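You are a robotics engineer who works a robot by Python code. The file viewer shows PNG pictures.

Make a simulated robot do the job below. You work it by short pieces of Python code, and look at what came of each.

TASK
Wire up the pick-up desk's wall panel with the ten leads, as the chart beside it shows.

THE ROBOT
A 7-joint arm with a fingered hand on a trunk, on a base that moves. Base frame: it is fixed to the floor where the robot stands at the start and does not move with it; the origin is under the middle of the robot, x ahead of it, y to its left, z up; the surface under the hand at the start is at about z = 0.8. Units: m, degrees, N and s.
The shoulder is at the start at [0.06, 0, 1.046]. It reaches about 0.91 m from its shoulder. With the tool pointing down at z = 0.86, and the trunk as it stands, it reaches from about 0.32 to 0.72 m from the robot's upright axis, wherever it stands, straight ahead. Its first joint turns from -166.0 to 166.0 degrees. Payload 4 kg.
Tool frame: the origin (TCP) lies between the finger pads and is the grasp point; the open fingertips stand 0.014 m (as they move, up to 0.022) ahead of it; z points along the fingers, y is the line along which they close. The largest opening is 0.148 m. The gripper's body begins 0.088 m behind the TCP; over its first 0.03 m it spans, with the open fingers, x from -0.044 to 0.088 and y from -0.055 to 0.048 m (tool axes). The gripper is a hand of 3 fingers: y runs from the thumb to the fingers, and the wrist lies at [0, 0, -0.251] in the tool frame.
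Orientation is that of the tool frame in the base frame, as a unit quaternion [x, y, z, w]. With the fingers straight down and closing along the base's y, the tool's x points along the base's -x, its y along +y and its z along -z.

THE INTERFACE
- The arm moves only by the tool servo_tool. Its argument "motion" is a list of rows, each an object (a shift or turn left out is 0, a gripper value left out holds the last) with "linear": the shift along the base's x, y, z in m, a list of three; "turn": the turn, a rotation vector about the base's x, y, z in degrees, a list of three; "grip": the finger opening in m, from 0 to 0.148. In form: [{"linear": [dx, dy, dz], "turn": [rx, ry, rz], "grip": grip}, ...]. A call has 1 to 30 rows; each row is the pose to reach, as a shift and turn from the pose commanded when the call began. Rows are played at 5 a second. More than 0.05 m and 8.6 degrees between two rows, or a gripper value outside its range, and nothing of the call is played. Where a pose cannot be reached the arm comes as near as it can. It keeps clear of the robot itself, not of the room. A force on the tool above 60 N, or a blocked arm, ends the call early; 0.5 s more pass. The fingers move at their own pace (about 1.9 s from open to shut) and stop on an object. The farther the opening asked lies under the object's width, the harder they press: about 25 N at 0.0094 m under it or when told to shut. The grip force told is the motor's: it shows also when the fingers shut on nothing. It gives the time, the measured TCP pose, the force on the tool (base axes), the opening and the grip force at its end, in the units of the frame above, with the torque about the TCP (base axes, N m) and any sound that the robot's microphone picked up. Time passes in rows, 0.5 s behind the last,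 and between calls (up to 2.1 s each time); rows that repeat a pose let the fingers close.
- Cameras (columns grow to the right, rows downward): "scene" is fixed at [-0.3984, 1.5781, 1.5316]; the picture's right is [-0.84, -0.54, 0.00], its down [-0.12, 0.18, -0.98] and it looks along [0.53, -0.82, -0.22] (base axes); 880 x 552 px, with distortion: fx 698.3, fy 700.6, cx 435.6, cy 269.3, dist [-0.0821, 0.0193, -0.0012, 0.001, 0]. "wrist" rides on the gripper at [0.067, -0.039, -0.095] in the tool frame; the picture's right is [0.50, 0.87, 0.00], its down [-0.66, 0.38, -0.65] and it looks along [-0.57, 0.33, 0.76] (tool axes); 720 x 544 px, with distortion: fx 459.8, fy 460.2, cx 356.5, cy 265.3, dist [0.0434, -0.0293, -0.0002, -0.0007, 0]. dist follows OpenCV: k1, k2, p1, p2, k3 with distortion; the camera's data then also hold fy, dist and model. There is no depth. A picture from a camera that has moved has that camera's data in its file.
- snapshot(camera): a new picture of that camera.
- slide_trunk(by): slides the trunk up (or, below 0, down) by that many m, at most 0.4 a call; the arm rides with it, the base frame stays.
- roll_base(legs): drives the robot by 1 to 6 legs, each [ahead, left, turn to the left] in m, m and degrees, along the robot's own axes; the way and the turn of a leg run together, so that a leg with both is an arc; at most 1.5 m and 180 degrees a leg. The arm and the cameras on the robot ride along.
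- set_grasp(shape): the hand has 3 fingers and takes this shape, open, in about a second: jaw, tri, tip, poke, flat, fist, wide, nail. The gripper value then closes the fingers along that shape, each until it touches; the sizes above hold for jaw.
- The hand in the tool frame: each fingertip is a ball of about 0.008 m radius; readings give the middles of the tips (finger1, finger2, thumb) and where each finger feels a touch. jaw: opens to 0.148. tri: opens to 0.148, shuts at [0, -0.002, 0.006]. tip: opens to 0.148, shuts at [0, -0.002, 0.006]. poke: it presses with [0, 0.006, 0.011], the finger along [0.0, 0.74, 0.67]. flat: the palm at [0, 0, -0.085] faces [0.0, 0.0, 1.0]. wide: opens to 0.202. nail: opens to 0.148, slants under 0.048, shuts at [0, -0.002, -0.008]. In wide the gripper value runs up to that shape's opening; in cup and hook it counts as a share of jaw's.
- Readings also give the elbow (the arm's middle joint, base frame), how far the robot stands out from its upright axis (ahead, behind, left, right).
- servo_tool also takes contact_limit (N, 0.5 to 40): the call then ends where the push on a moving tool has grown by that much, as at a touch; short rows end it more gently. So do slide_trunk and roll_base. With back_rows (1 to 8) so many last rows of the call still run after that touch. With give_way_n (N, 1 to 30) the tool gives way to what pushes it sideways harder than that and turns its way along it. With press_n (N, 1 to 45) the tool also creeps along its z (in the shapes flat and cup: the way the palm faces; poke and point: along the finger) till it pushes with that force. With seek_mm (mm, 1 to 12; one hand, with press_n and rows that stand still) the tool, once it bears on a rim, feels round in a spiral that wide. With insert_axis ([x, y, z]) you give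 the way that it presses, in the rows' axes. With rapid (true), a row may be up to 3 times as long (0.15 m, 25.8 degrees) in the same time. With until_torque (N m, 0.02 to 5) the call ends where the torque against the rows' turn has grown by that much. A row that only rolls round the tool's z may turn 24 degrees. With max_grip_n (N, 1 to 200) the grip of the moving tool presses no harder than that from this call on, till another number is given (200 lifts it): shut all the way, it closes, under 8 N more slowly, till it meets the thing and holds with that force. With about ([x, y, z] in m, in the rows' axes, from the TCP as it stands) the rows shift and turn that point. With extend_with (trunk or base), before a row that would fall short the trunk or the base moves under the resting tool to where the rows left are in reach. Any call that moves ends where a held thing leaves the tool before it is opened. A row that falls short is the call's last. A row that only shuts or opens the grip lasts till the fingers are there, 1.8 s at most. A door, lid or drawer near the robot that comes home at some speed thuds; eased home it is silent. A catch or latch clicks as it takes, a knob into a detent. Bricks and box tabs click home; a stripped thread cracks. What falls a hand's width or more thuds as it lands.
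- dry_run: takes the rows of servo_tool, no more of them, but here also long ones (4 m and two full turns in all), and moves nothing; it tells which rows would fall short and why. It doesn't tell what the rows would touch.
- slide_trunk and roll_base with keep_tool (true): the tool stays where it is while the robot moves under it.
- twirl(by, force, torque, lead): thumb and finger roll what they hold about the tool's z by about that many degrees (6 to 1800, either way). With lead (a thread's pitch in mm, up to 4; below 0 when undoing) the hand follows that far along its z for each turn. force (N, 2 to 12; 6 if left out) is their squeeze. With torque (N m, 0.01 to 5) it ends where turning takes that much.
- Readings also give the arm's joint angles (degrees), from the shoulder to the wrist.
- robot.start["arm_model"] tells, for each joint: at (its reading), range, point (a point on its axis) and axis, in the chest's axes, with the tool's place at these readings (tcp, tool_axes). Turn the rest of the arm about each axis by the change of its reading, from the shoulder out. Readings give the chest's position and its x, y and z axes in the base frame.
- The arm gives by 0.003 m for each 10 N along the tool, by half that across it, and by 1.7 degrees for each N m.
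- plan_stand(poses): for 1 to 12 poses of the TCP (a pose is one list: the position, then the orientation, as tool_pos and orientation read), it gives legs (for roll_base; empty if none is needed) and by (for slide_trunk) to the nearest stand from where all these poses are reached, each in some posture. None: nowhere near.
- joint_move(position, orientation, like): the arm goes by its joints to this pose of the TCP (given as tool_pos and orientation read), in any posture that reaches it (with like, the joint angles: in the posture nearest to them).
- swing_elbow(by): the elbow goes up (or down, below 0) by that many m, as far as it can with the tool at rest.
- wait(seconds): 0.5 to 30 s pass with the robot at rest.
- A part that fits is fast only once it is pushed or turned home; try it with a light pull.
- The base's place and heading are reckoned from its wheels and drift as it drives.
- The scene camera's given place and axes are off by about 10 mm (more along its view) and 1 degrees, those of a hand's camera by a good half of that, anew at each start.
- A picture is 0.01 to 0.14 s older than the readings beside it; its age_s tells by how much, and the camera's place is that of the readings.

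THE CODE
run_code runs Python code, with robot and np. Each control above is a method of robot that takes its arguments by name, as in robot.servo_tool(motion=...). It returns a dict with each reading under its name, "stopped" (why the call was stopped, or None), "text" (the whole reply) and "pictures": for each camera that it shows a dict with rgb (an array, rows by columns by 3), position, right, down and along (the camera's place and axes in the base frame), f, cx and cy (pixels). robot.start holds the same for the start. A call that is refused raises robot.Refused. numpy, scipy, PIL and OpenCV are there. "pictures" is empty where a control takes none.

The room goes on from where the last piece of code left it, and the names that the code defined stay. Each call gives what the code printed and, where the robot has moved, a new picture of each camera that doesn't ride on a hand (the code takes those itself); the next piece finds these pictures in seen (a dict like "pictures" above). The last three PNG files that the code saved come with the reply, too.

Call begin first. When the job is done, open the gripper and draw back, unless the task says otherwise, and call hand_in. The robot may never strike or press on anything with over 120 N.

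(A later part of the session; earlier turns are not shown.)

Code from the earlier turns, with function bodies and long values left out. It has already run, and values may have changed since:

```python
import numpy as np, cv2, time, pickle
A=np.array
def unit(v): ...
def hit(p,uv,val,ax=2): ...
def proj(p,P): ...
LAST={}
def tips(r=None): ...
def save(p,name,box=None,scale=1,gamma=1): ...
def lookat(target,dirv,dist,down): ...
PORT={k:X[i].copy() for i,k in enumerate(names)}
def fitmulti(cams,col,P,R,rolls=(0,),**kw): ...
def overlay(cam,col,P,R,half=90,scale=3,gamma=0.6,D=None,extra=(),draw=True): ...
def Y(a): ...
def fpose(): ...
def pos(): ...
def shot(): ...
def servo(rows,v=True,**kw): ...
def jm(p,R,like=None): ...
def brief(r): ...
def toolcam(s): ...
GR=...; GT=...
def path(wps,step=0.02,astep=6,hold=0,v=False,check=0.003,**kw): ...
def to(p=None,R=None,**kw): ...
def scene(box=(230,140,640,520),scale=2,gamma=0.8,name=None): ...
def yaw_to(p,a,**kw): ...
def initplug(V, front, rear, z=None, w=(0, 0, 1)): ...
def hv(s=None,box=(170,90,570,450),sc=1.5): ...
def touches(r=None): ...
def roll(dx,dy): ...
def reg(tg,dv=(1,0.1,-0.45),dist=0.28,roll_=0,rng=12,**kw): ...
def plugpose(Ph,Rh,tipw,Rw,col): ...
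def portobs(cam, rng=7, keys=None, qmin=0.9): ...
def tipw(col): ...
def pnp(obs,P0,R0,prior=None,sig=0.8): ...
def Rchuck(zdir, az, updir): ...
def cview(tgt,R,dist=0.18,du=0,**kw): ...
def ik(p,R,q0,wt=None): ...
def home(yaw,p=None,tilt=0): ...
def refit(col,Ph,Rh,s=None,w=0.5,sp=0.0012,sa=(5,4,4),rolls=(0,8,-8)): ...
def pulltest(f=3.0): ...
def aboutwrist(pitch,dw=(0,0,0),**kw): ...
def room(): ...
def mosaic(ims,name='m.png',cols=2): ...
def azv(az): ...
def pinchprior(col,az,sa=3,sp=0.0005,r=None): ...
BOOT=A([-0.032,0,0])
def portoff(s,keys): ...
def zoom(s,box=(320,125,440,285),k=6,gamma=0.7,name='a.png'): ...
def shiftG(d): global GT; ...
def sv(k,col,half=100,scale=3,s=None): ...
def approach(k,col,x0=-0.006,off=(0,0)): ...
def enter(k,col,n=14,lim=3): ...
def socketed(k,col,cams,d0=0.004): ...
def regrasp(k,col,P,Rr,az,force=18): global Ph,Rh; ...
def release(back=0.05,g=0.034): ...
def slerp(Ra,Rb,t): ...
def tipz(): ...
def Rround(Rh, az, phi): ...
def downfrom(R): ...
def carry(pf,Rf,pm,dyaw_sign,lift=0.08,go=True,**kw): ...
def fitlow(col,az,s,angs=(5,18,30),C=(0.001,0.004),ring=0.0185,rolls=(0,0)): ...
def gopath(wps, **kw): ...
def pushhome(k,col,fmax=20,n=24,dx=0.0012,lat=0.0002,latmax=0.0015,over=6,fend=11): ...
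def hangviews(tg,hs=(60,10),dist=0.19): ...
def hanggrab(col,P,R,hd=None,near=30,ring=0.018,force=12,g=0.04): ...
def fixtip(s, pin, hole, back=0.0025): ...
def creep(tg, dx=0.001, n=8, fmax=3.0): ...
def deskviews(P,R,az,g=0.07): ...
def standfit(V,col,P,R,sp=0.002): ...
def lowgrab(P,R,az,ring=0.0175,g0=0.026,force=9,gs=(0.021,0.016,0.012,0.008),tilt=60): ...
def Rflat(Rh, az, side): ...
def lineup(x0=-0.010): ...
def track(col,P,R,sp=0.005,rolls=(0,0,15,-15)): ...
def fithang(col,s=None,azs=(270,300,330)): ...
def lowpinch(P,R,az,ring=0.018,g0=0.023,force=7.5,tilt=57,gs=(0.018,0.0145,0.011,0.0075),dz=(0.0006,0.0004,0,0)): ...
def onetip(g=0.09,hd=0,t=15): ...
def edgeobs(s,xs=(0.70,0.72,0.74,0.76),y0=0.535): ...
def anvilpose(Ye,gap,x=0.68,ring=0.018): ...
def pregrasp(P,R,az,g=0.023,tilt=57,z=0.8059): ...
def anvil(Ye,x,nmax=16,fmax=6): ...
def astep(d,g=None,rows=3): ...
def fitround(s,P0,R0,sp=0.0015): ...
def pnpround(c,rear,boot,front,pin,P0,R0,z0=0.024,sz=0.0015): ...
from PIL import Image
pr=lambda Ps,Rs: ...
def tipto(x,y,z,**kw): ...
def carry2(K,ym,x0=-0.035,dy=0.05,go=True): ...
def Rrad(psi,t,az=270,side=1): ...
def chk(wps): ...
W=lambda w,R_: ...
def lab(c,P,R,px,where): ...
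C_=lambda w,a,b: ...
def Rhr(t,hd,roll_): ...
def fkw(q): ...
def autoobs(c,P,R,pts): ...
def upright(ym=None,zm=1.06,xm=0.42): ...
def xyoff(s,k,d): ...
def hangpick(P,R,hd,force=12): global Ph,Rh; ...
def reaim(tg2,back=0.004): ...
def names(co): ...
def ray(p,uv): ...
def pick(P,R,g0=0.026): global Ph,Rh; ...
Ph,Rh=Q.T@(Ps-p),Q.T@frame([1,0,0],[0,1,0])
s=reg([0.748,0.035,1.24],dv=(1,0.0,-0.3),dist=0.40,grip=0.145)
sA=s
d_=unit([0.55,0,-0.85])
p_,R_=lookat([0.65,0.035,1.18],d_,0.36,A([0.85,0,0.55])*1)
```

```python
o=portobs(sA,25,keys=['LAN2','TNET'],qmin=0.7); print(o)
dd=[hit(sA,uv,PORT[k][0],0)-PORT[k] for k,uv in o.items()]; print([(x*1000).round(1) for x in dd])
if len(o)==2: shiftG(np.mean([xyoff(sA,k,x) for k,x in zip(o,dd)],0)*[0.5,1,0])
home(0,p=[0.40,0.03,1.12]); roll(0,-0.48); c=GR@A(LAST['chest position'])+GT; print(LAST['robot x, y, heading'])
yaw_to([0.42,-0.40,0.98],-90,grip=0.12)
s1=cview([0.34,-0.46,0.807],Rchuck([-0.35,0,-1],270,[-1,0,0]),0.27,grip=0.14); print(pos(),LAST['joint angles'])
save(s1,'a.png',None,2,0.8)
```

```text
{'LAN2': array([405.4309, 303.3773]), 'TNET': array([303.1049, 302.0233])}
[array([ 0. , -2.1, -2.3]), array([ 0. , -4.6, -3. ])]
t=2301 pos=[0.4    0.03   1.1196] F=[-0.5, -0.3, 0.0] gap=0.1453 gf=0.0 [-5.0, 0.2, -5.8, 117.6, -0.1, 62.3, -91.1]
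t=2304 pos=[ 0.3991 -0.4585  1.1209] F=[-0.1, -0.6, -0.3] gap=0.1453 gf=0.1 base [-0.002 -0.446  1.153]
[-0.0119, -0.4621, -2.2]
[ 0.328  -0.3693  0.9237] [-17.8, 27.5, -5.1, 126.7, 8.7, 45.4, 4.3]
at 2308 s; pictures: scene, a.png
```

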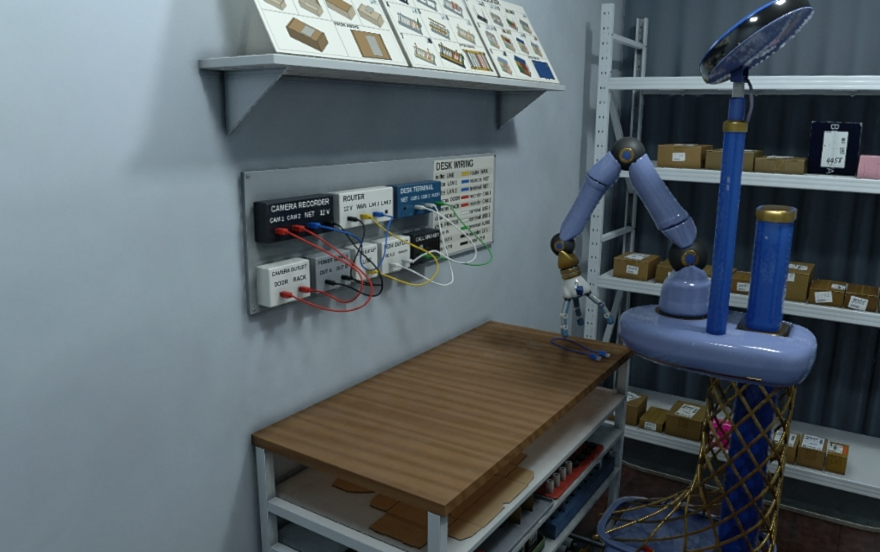

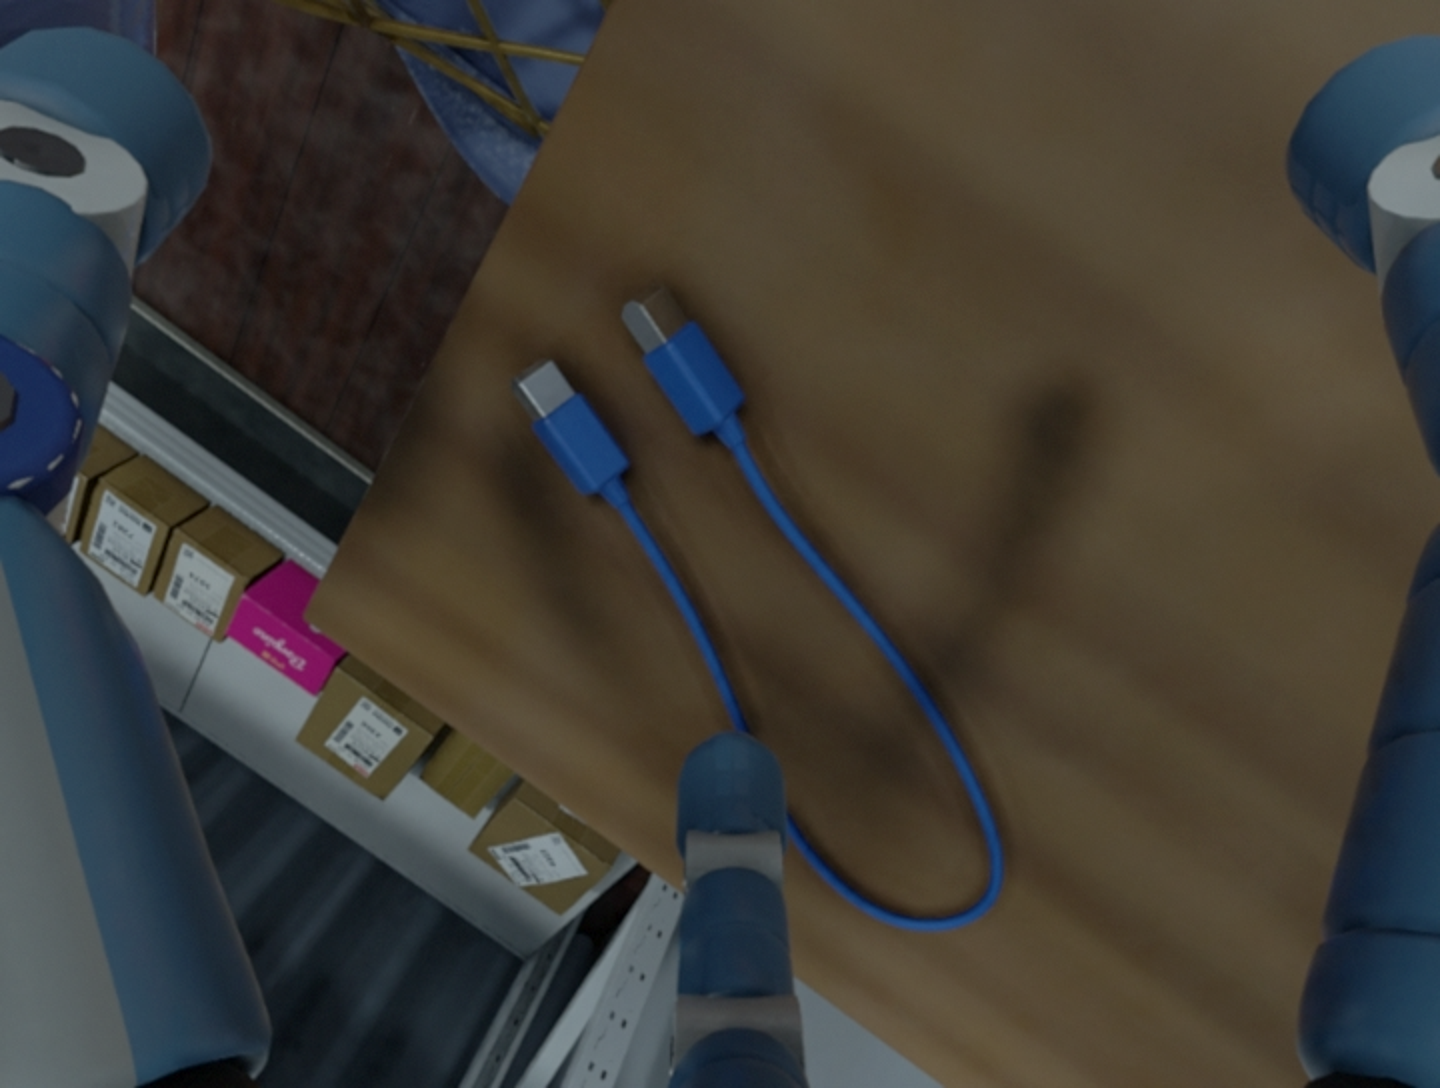

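```python
col='blue'
P,R=initplug([s1],[(335,170)],[(360,209)],z=0.8080); print(P,R[:,0])
V=deskviews(P,R,270,g=0.08)
P,R,s_,n_=fitmulti(V,col,P,R,rolls=(0,0,15,-15,30,-30),sp=0.003,sa=(6,3,3)); print(P,R[:,0].round(2),R[:,1].round(2),s_/n_)
mosaic([overlay(v,col,P,R,half=80,scale=4) for v in V],'b.png')
if s_/n_>0.45 and abs(R[2,1])>0.85 and abs(P[2]-0.808)<0.002: pick(P,R)
```

```text
[ 0.2985 -0.4179  0.808 ] [-0.9136  0.4065  0.    ]
[ 0.2991 -0.4174  0.8094] [-0.92  0.39  0.02] [-0.04 -0.15  0.99] 0.5770237707778796
[3.1, 64.0, -4.6, 97.7, 17.1, 76.7, 1.3]
t=2318 pos=[ 0.3148 -0.4241  0.8193] F=[-1.0, -0.8, 2.1] gap=0.0267 gf=0.2 STOPPED: stopped in row 8: the force on the tool changed by as much as was asked touch:[[.0209,.0163,.0112],[-.0217,.0175,.0118],-]
tips [0.8075 0.8076 0.8343] off [ 0.3 -0.3 -1.6]
0.021 [0.8078 0.8083 0.8314] gf 0.0 [True, True, False] None
0.016 [0.8106 0.8112 0.8257] gf 4.4 [True, True, True] None
0.012 [0.8097 0.81   0.824 ] gf 7.9 [True, True, True] None
t=2321 pos=[ 0.3151 -0.4241  0.8159] F=[0.26, -0.1, 0.1] gap=0.0160 gf=8.2 touch:[[.0056,.0045,.005],[-.0057,.0045,.0041],[.0005,-.0054,.0072]]
[[0.0117, 0.0041, 0.005], [-0.0122, 0.0046, 0.0038], [0.0006, -0.0111, 0.0024]]
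in hand [ 0.0003 -0.0044  0.0188] [ 0.031 -0.542  0.84 ] [-0.011 -0.841 -0.542] [0.36, 0.36]
pinch from front 0.0168 above centre 0.0003
t=2322 pos=[ 0.3176 -0.4231  0.8191] F=[0.0, 0.3, 0.08] gap=0.0160 gf=7.9 touch:[[.0069,.0053,.0044],[-.0055,.0036,.0036],[.0011,-.0063,.006]]
t=2323 pos=[ 0.321  -0.4239  0.8274] F=[-0.37, 0.54, -0.06] gap=0.0159 gf=8.5 touch:[[.0065,.0052,.0056],[-.0059,.0043,.0044],[.001,-.0049,.0076]]
t=2323 pos=[ 0.3273 -0.4237  0.8394] F=[-0.06, -0.18, 0.39] gap=0.0159 gf=7.7 touch:[[.006,.0047,.0049],[-.0071,.0039,.0038],[.0012,-.0055,.0071]]
in hand [-0.     -0.0045  0.0191] [ 0.027 -0.563  0.826] [-0.006 -0.827 -0.563] [0.4, 0.4]
pinch from front 0.0172 above centre 0.0011
at 2323 s; pictures: scene, b.png, a.png
```

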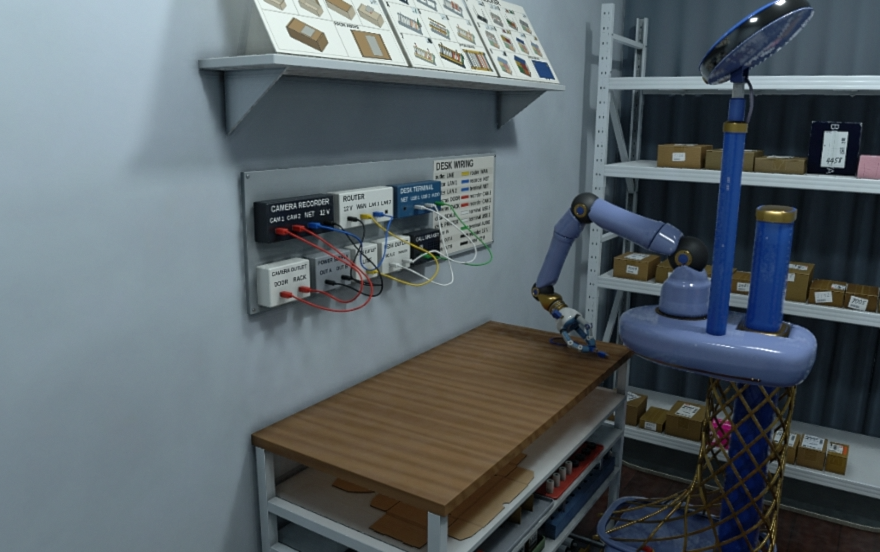

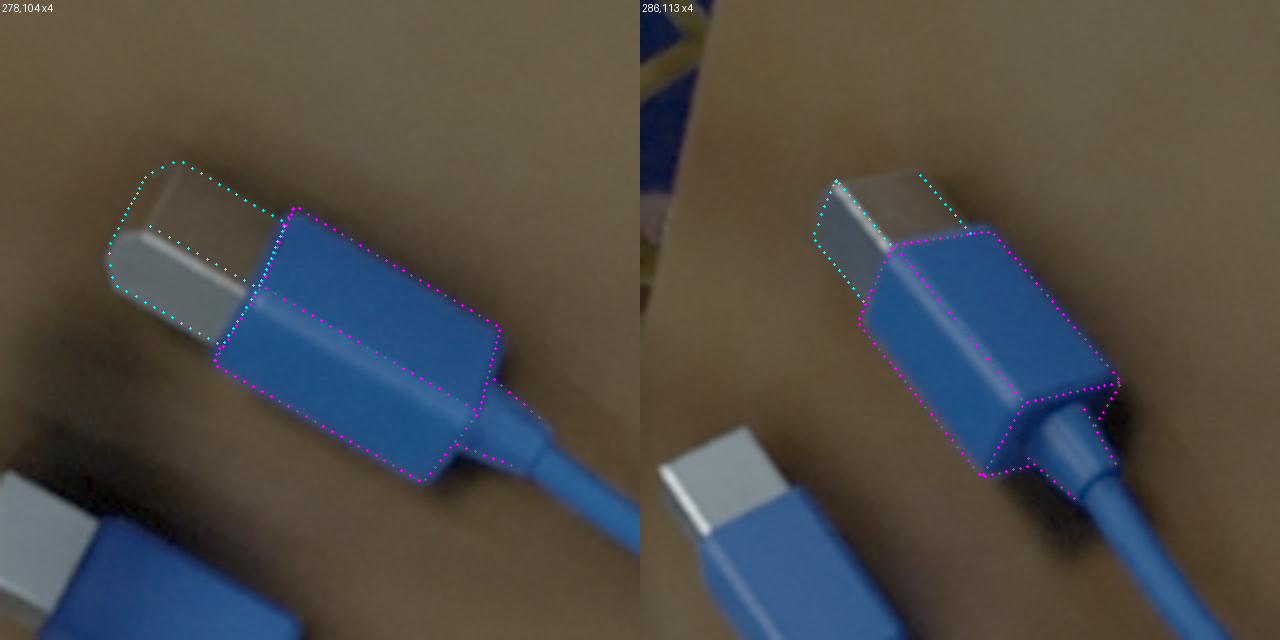

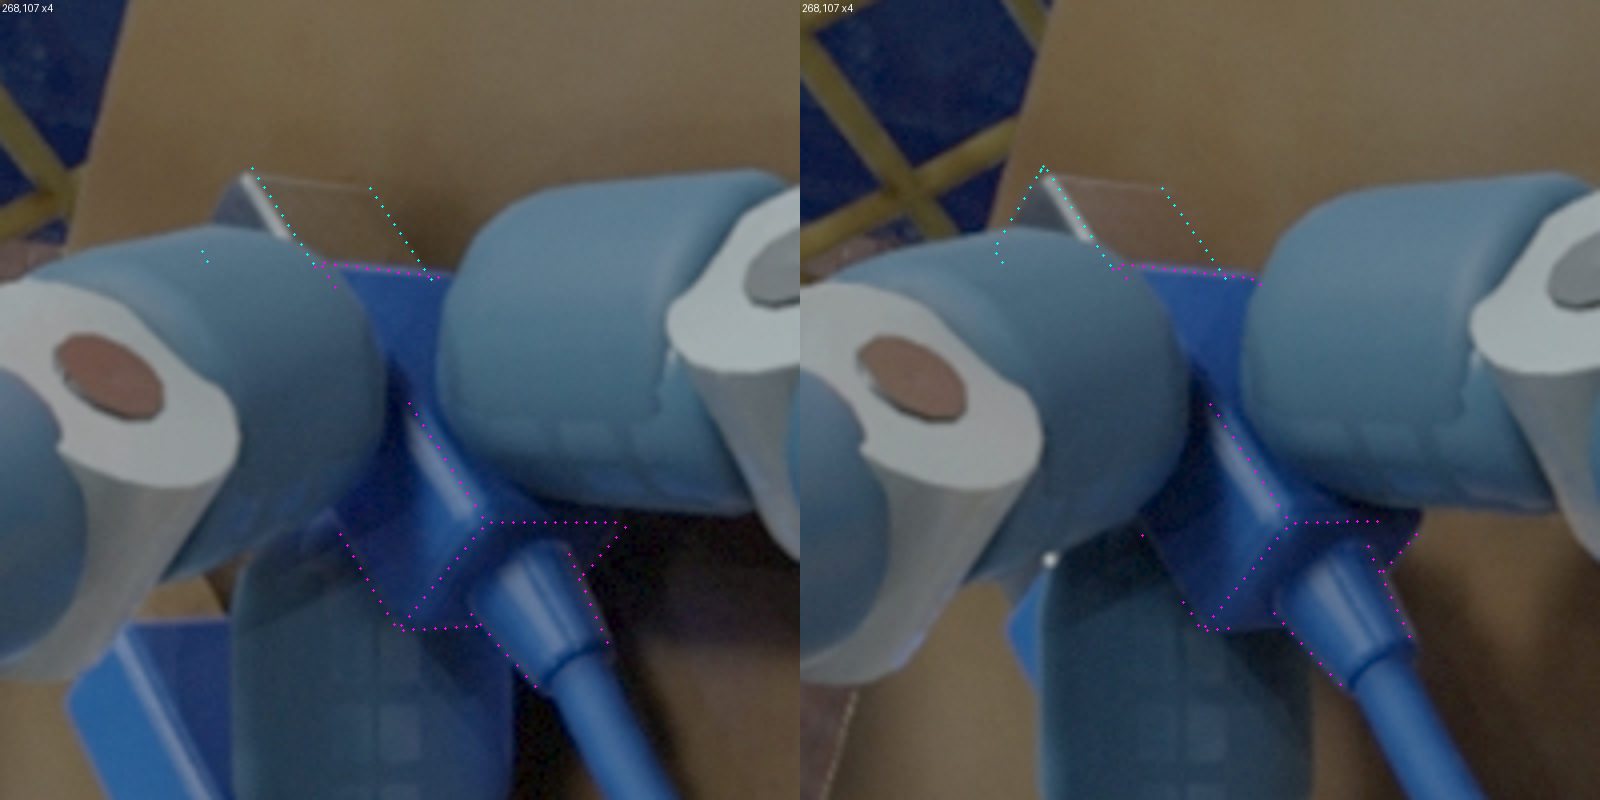

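```python
upright(ym=-0.38); T=touches()
assert all(t is not None for t in T[:2])
roll(-0.008,0.44); print(LAST['robot x, y, heading'])
K='TNET'; Rw=Rflat(Rh,270,[0,1,0]); pf,Rf=plugpose(Ph,Rh,PORT[K]+[-0.045,0,0],Rw,col)
wps=[(A([0.43,0.06,1.20]),Rrad(5,5)),W([0.385,0.055,1.48],Rrad(4,30)),W([0.365,0.055,1.45],Rrad(2,62)),W([0.385,0.07,1.35],Rrad(-4,88)),(pf+[-0.012,0.015,0.03],Rf),(pf,Rf)]
chk(wps)
gopath(wps,step=0.016,astep=5,hold=3,v=True); print(LAST['joint angles'])
s=shot(); o=portobs(s,25,keys=[K,'LAN2'],qmin=0.7)
for k,uv in o.items(): dd=hit(s,uv,PORT[k][0],0)-PORT[k]; print(k,(dd*1000).round(1),(xyoff(s,k,dd)*1000).round(1))
P1,R1,c=fitlow(col,270,s,angs=(24,32),C=(-0.004,0.005),rolls=(90,90)); print(P1-0.0175*R1[:,0],tips().round(4).tolist())
mosaic([overlay(c,col,P1,R1,half=90,scale=4),sv(K,col,half=240,scale=1.6,s=s)],'a.png',2)
```

```text
yaw -62
t=2328 pos=[ 0.4201 -0.381   1.0603] F=[-0.1, 0.7, -0.2] gap=0.0161 gf=7.7 touch:[[.0061,.006,.0047],[-.0061,.0047,.0032],[-.0004,-.0046,.0072]]
t=2332 pos=[0.4226 0.064  1.061 ] F=[-1.1, 1.1, -1.0] gap=0.0155 gf=7.7 touch:[[.0059,.0055,.0049],[-.0064,.0049,.004],[-.0003,-.0055,.0072]] base [0.    0.002 1.151]
[0.0032, -0.0182, -2.3]
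[-39.  -1. -28. 105.  -1.  72.  95.] 0.0 tcp [0.43 0.06 1.2 ] wrist [0.408 0.058 1.45 ]
[-41.  -6. -28. 104.  -9.  52. 101.] 0.0 tcp [0.51  0.064 1.263] wrist [0.385 0.055 1.48 ]
[-42. -10. -27. 112. -42.  19. 133.] 0.01 tcp [0.586 0.063 1.332] wrist [0.365 0.055 1.45 ]
[ 94. -52.  73. 121. -34. -36. 170.] 0.05 tcp [0.635 0.053 1.341] wrist [0.385 0.07  1.35 ]
[100. -64.  82. 107. -18.   5. 170.] 0.0 tcp [0.659 0.015 1.31 ] wrist [0.451 0.157 1.317]
[104. -68.  84. 108. -13.   1. 170.] 0.0 tcp [0.671 0.    1.28 ] wrist [0.463 0.142 1.287]
t=2343 pos=[0.6701 0.0002 1.281 ] F=[0.1, -0.23, -0.5] gap=0.0154 gf=8.0 touch:[[.0051,.0048,.0052],[-.0063,.0053,.0041],[-.0005,-.0031,.0057]]
[103.6, -68.1, 83.9, 108.0, 18.1, 0.4, 138.7]
TNET [ 0.  -9.9 -0.1] [-0.2 -9.7  0. ]
in hand [ 0.0005 -0.0034  0.0197] [ 0.055 -0.583  0.81 ] [ 0.06  -0.808 -0.586] [0.48, 0.48]
[-0.0005  0.0068  0.0055] [[0.0108, 0.0044, 0.0052], [-0.0124, 0.0039, 0.0041], [0.0005, -0.0101, 0.0032]]
at 2343 s; pictures: scene, a.png
```

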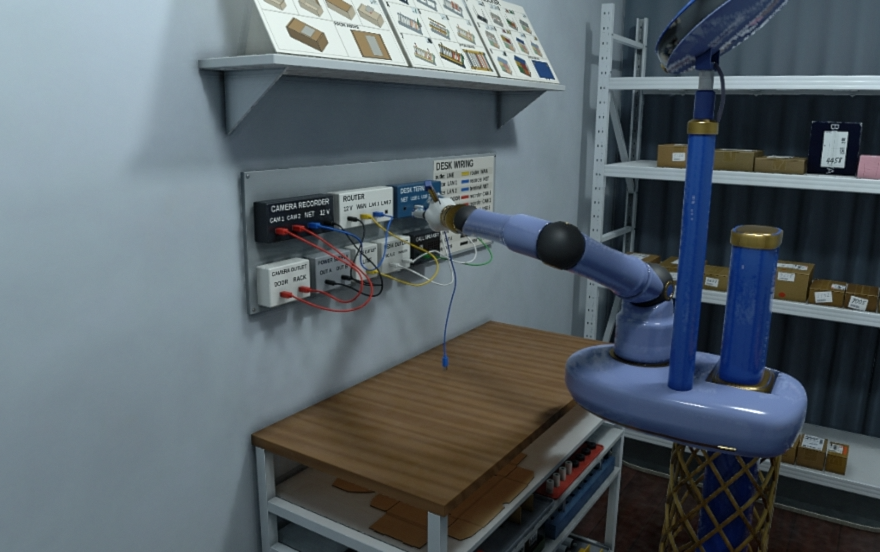

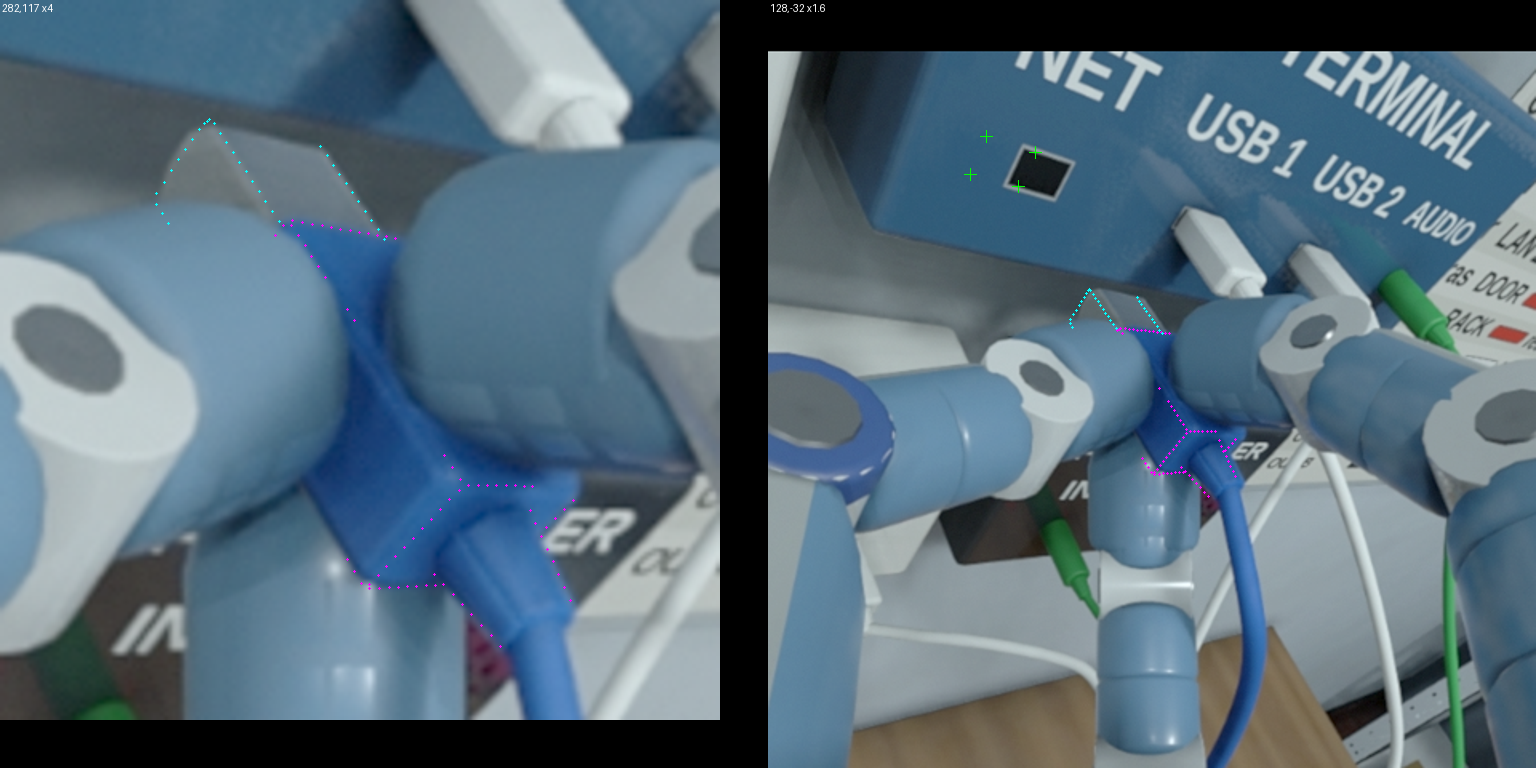

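```python
dd=hit(s,o[K],PORT[K][0],0)-PORT[K]; shiftG(xyoff(s,K,dd))
Ph,Rh=P1,R1; Rw=Rflat(Rh,270,[0,1,0])
approach(K,col,x0=-0.018); print(LAST['joint angles']); s=shot(); d=portoff(s,[K,'LAN2'])
if K in d and np.linalg.norm(d[K])<0.003: shiftG(d[K])
tg,im=lineup(x0=-0.012); creep(tg,n=12,fmax=4); print(LAST['joint angles'])
s=shot(); mosaic([im,sv(K,col,half=75,scale=5,s=s)],'a.png'); print(((tipw(col)-PORT[K])*1000).round(1),brief(LAST))
```

```text
tip-port [-17.7   1.2  -0.2]
[109.2, -71.7, 84.4, 101.4, 18.4, 3.5, 138.1]
port offsets {'TNET': array([ 0.8, -0.6])}
tip-port [-12.   -0.6   0.2]
port offsets {'TNET': array([-0.7,  1. ])}
-4.4,0.2,1.1:0.1 | -3.0,0.1,-0.1:0.2 | -1.1,-0.0,-1.0:-0.2 | 0.5,0.4,-1.0:0.1 | 0.5,-0.3,0.4:0.8 | 1.5,-0.5,0.3:2.4 | 2.3,-2.2,0.8:4.1
[112.7, -72.7, 84.7, 96.2, 19.1, 6.4, 138.2]
[ 2.3 -2.2  0.8] t=2355 pos=[0.7184 0.0002 1.2806] F=[-4.07, 1.33, -0.25] gap=0.0172 gf=8.1 touch:[[.0055,.0036,.0042],[-.0058,.0047,.0037],[.0005,-.0043,.0042]]
at 2355 s; pictures: scene, a.png
```

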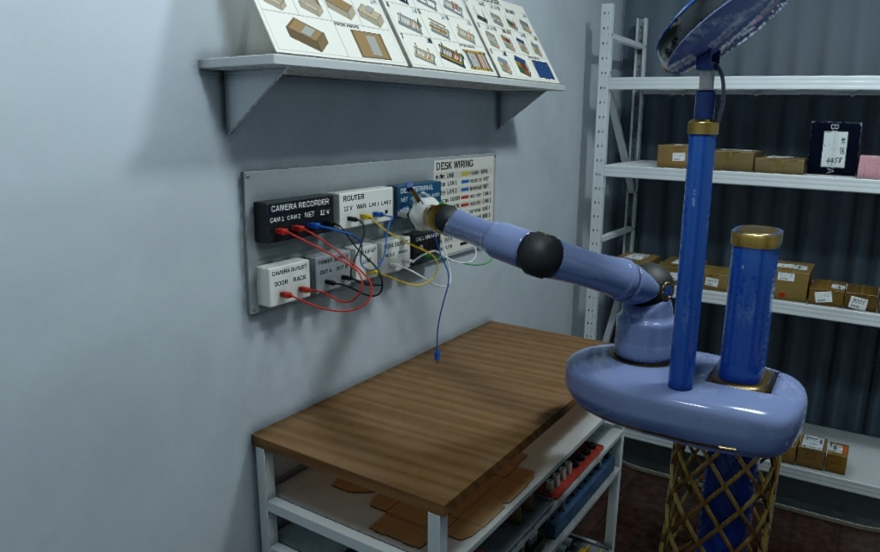

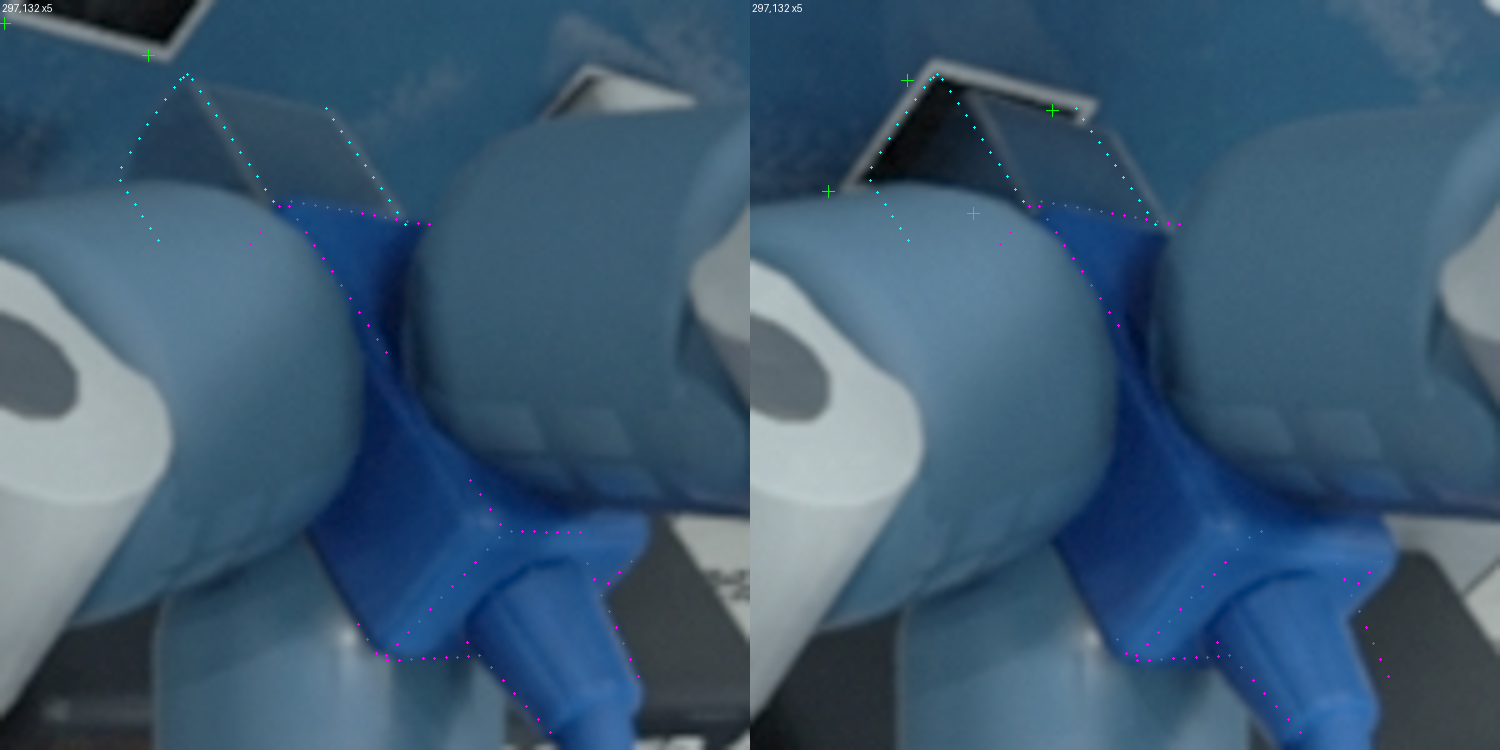

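```python
servo([{'linear':[-0.006,0.0005,0]}]*3,v=False)
s=shot(); P1,R1,c=refit(col,Ph,Rh,s=s,rolls=(0,3,-3),sa=(3,3,3)); print(((P1+0.014*R1[:,0]-Ph-0.014*Rh[:,0])*1000).round(1),(s['R']@R1[:,0]).round(3))
mosaic([overlay(c,col,P1,R1,half=80,scale=5),zoom(s,(300,110,440,290),5,name=None)],'a.png'); print(((tipw(col)-PORT[K])*1000).round(1),brief(LAST))
for dy in (-1,1):
    for dz in (-1,1): print(proj(s,PORT[K]+[0,dy*0.0062,dz*0.0044]).round(1))
```

```text
in hand [ 0.0023 -0.0048  0.0179] [ 0.141 -0.639  0.757] [ 0.172 -0.737 -0.654] 0.41
[ 3.  -2.1 -2.5] [0.994 0.075 0.078]
[-2.4 -0.7 -0.3] t=2356 pos=[0.7137 0.0016 1.2796] F=[0.2, -0.55, -0.28] gap=0.0156 gf=8.3 touch:[[.0064,.0053,.0052],[-.0064,.0051,.0038],[.0001,-.0041,.0058]]
[339.2 161.4]
[354.8 140.5]
[310.7 156. ]
[326.3 133.6]
at 2356 s; pictures: scene, a.png
```

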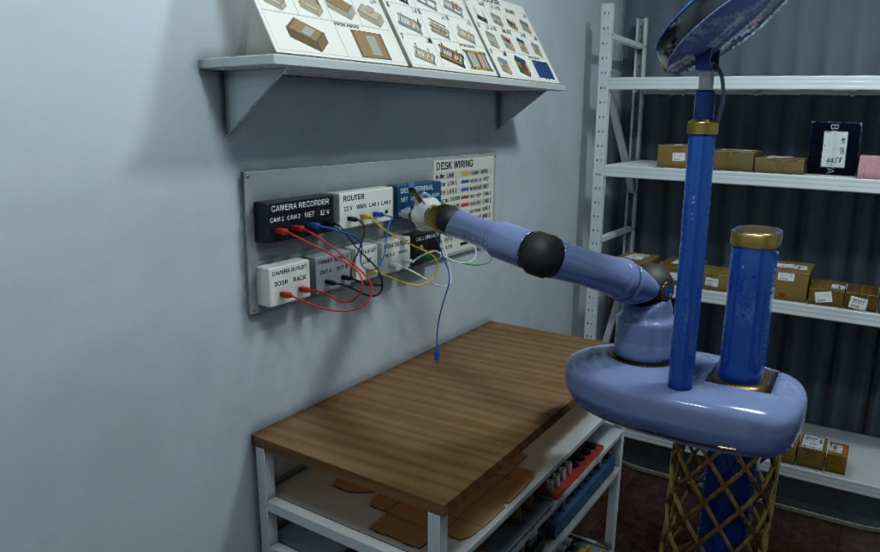

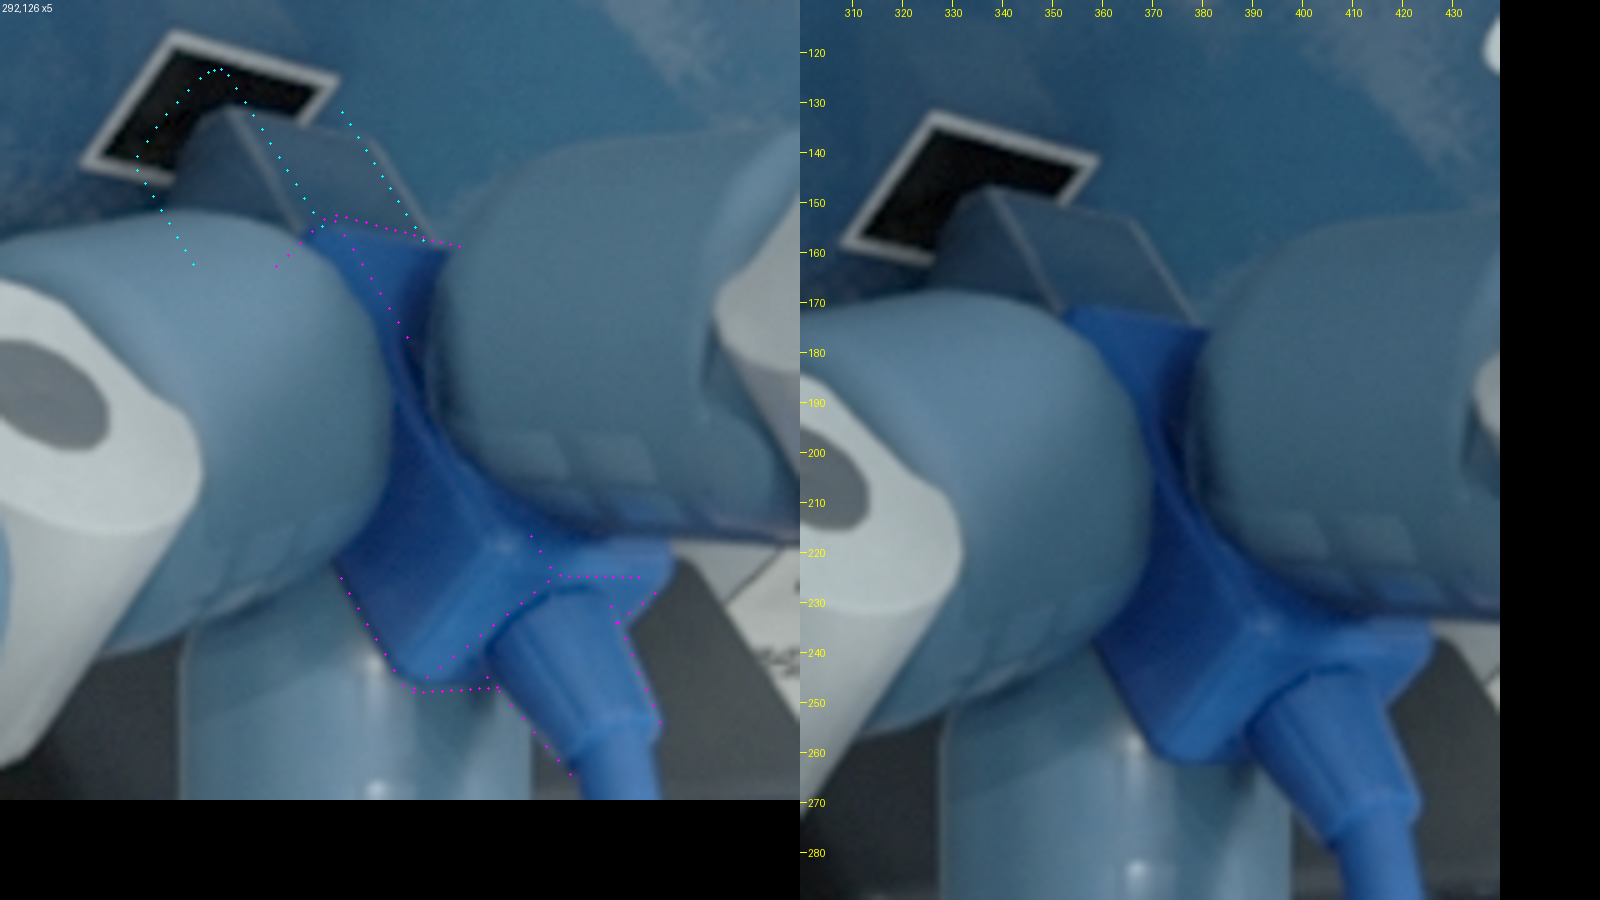

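```python
import inspect
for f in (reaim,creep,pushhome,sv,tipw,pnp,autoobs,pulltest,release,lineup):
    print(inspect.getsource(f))
print(K,col,tg,PORT[K],Ph,Rh)
```

```text
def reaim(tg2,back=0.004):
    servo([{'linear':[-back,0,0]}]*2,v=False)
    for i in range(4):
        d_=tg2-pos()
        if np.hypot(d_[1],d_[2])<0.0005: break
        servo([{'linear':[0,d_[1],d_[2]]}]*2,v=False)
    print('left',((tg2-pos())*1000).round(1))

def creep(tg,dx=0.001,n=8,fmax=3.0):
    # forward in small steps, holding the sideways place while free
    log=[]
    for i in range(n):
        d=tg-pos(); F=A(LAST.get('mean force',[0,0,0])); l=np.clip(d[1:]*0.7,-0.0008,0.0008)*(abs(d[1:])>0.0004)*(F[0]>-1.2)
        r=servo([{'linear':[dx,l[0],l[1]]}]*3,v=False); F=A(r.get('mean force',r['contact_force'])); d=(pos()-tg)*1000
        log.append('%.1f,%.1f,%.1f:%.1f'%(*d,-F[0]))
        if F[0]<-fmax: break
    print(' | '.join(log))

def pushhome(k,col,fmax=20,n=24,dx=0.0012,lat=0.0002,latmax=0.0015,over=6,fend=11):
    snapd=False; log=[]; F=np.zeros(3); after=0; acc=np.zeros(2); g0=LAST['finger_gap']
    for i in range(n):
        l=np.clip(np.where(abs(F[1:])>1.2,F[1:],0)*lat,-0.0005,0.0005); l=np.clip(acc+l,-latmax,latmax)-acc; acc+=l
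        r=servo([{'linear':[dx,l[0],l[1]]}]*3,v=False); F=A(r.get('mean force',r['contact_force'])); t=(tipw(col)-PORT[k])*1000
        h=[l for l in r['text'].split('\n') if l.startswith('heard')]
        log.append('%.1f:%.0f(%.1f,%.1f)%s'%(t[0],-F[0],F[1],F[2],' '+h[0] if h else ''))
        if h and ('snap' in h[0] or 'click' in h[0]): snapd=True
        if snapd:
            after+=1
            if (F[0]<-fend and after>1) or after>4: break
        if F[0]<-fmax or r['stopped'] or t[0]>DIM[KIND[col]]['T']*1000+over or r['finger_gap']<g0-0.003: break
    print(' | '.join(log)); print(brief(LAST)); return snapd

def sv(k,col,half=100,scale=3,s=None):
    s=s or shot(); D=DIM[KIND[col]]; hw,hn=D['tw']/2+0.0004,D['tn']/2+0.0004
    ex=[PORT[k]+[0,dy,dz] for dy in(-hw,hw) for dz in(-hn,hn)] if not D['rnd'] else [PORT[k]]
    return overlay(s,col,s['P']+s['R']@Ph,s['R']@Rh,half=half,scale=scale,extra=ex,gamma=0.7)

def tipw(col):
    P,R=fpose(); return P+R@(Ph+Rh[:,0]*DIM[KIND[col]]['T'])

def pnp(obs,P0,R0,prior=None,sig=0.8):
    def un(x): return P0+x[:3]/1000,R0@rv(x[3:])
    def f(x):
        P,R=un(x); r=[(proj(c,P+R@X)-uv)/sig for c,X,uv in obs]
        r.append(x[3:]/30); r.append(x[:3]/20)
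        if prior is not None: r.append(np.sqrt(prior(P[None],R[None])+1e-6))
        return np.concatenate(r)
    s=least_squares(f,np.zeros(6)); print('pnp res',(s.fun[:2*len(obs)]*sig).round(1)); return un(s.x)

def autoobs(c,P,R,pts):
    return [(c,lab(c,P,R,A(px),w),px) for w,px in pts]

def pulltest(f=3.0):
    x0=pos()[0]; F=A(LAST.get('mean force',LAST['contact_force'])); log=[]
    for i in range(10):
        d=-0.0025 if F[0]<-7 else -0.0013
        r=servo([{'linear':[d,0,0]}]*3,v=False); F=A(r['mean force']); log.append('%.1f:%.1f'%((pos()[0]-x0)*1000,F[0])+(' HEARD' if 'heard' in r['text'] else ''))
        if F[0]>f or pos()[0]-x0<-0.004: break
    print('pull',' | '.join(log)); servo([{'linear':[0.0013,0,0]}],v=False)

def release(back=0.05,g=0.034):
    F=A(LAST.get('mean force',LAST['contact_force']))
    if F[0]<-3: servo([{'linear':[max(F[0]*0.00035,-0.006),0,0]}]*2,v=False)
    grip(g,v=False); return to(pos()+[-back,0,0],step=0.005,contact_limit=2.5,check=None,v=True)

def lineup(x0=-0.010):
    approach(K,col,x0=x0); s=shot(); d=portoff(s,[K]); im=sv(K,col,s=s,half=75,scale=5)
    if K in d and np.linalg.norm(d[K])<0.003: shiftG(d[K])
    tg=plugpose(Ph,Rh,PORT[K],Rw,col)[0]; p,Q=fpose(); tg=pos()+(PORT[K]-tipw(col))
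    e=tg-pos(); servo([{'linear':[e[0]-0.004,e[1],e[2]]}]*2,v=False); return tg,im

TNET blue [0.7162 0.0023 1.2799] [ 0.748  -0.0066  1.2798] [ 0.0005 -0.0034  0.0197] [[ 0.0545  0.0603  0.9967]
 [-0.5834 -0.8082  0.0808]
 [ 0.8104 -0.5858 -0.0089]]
at 2356 s; pictures: none, as the robot has not moved
```

```python
s=shot(); im=sv(K,col,half=75,scale=6,s=s); save(im,'a.png') if False else None
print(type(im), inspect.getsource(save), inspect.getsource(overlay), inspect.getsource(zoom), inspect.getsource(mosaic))
print((tipw(col)-PORT[K])*1000, (tg-pos())*1000)
```

```text
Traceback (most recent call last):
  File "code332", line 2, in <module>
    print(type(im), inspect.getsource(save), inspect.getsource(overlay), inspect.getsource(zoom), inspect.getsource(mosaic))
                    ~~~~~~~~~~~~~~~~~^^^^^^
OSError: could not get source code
at 2356 s; pictures: none, as the robot has not moved
```

```python
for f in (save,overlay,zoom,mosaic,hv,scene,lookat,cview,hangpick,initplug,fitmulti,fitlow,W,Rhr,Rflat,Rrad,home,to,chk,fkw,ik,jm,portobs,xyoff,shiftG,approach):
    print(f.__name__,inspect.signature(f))
print(type(im), getattr(im,'shape',None), getattr(im,'size',None))
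print((tipw(col)-PORT[K])*1000, (tg-pos())*1000)
from PIL import Image
(Image.fromarray(im) if isinstance(im,np.ndarray) else im).save('a.png')
```

```text
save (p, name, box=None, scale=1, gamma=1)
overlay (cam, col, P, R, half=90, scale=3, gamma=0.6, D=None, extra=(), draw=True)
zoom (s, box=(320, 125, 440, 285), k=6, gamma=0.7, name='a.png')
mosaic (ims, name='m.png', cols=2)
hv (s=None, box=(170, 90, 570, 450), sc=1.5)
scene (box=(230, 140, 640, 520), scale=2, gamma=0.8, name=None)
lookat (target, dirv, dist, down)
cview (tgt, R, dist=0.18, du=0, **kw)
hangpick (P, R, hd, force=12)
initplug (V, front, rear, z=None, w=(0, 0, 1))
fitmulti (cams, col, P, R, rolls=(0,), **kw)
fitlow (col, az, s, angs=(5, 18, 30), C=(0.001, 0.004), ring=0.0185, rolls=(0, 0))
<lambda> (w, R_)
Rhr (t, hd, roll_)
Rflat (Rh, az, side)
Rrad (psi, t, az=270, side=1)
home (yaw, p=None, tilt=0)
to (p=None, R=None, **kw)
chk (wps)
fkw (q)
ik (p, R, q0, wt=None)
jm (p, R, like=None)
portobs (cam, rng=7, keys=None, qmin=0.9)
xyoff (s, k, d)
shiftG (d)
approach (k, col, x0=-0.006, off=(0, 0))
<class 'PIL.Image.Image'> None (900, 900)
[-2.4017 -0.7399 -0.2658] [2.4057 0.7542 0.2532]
at 2356 s; pictures: a.png
```

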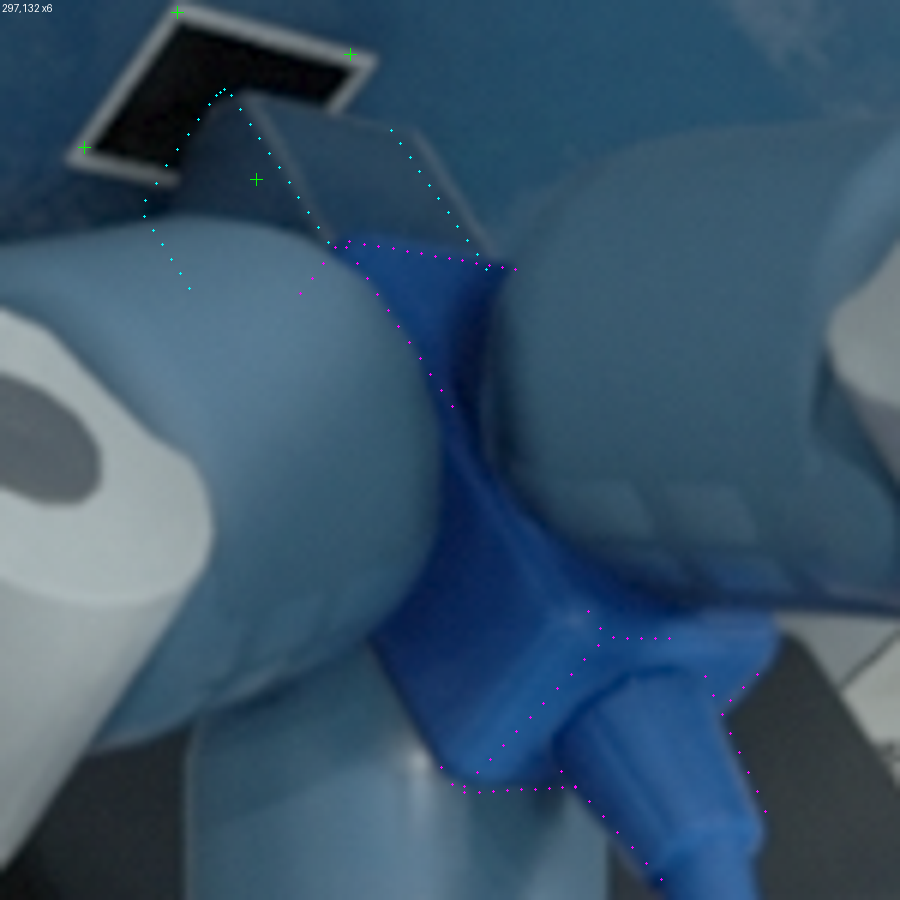

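```python
c=toolcam(s)
obs=autoobs(c,Ph,Rh,[('tip',(338,147.2)),('tip',(366,153.6)),('front',(354,171.3)),('rear',(393,234.5)),('rear',(374,261.5)),('rear',(425.7,237))])+[(c,BOOT,A((414.5,273)))]
P2,R2=pnp(obs,Ph,Rh,pinchprior(col,270))
print(P2,R2)
Pt,Rt=fpose()
print('tip now',(Pt+Rt@(P2+R2[:,0]*0.014)-PORT[K])*1000,'axis',Rt@R2)
im=overlay(s,col,s['P']+s['R']@P2,s['R']@R2,half=75,scale=6,gamma=0.7); im.save('a.png')
```

```text
pnp res [-0.7 -0.1 -0.3 -0.1  0.6  0.8  0.7  0.4 -2.9 -0.5  2.2 -0.1  0.2 -0.4]
[ 0.0004 -0.0024  0.0204] [[ 0.0354  0.0167  0.9992]
 [-0.5224 -0.8521  0.0327]
 [ 0.852  -0.5232 -0.0214]]
tip now [-2.4091 -2.9896 -0.4483] axis [[ 0.9965  0.0801  0.0233]
 [-0.0811  0.9956  0.0475]
 [-0.0194 -0.0492  0.9986]]
at 2356 s; pictures: a.png
```

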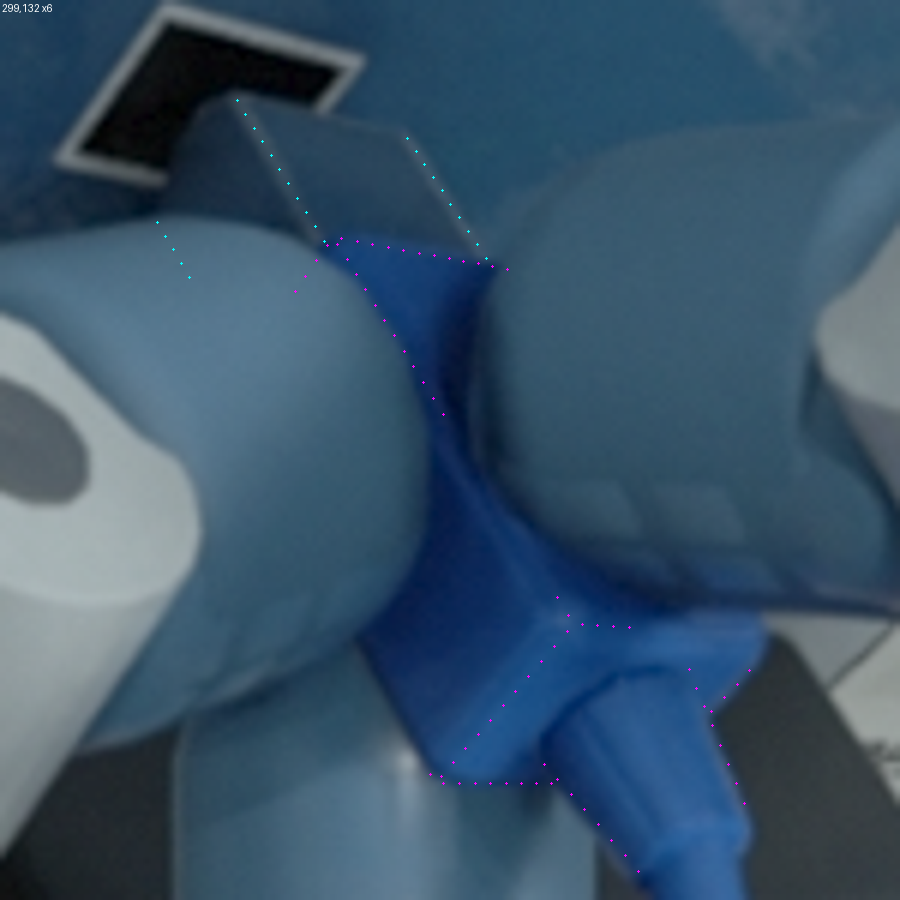

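```python
Ph,Rh=P2,R2
ab=tipw(col)-pos()
servo([{'linear':[-0.002,0,0]}]*2,v=False)
robot_r=servo([{'linear':[0,0,0],'turn':[-1,0,1.7]},{'linear':[0,0,0],'turn':[-2,0,3.4]},{'linear':[0,0,0],'turn':[-2,0,3.4]}],about=list(ab),v=True)
print((tipw(col)-PORT[K])*1000, fpose()[1]@Rh)
tg=pos()+(PORT[K]-tipw(col))+[0,-0.0003,0]
reaim(tg,back=0.0)
s=shot(); sv(K,col,half=75,scale=6,s=s).save('a.png'); print((tipw(col)-PORT[K])*1000)
```

```text
t=2358 pos=[ 0.7105 -0.0005  1.2801] F=[0.0, -0.4, -0.4] gap=0.0155 gf=8.0 touch:[[.0063,.0044,.0051],[-.0058,.005,.004],[.0002,-.0025,.0062]]
[-5.0368 -3.2526  0.6157] [[ 0.9996  0.0231  0.0143]
 [-0.0242  0.9962  0.084 ]
 [-0.0123 -0.0843  0.9964]]
left [ 5.1  1.1 -1.1]
[-5.0898 -1.4498  1.07  ]
at 2361 s; pictures: scene, a.png
```

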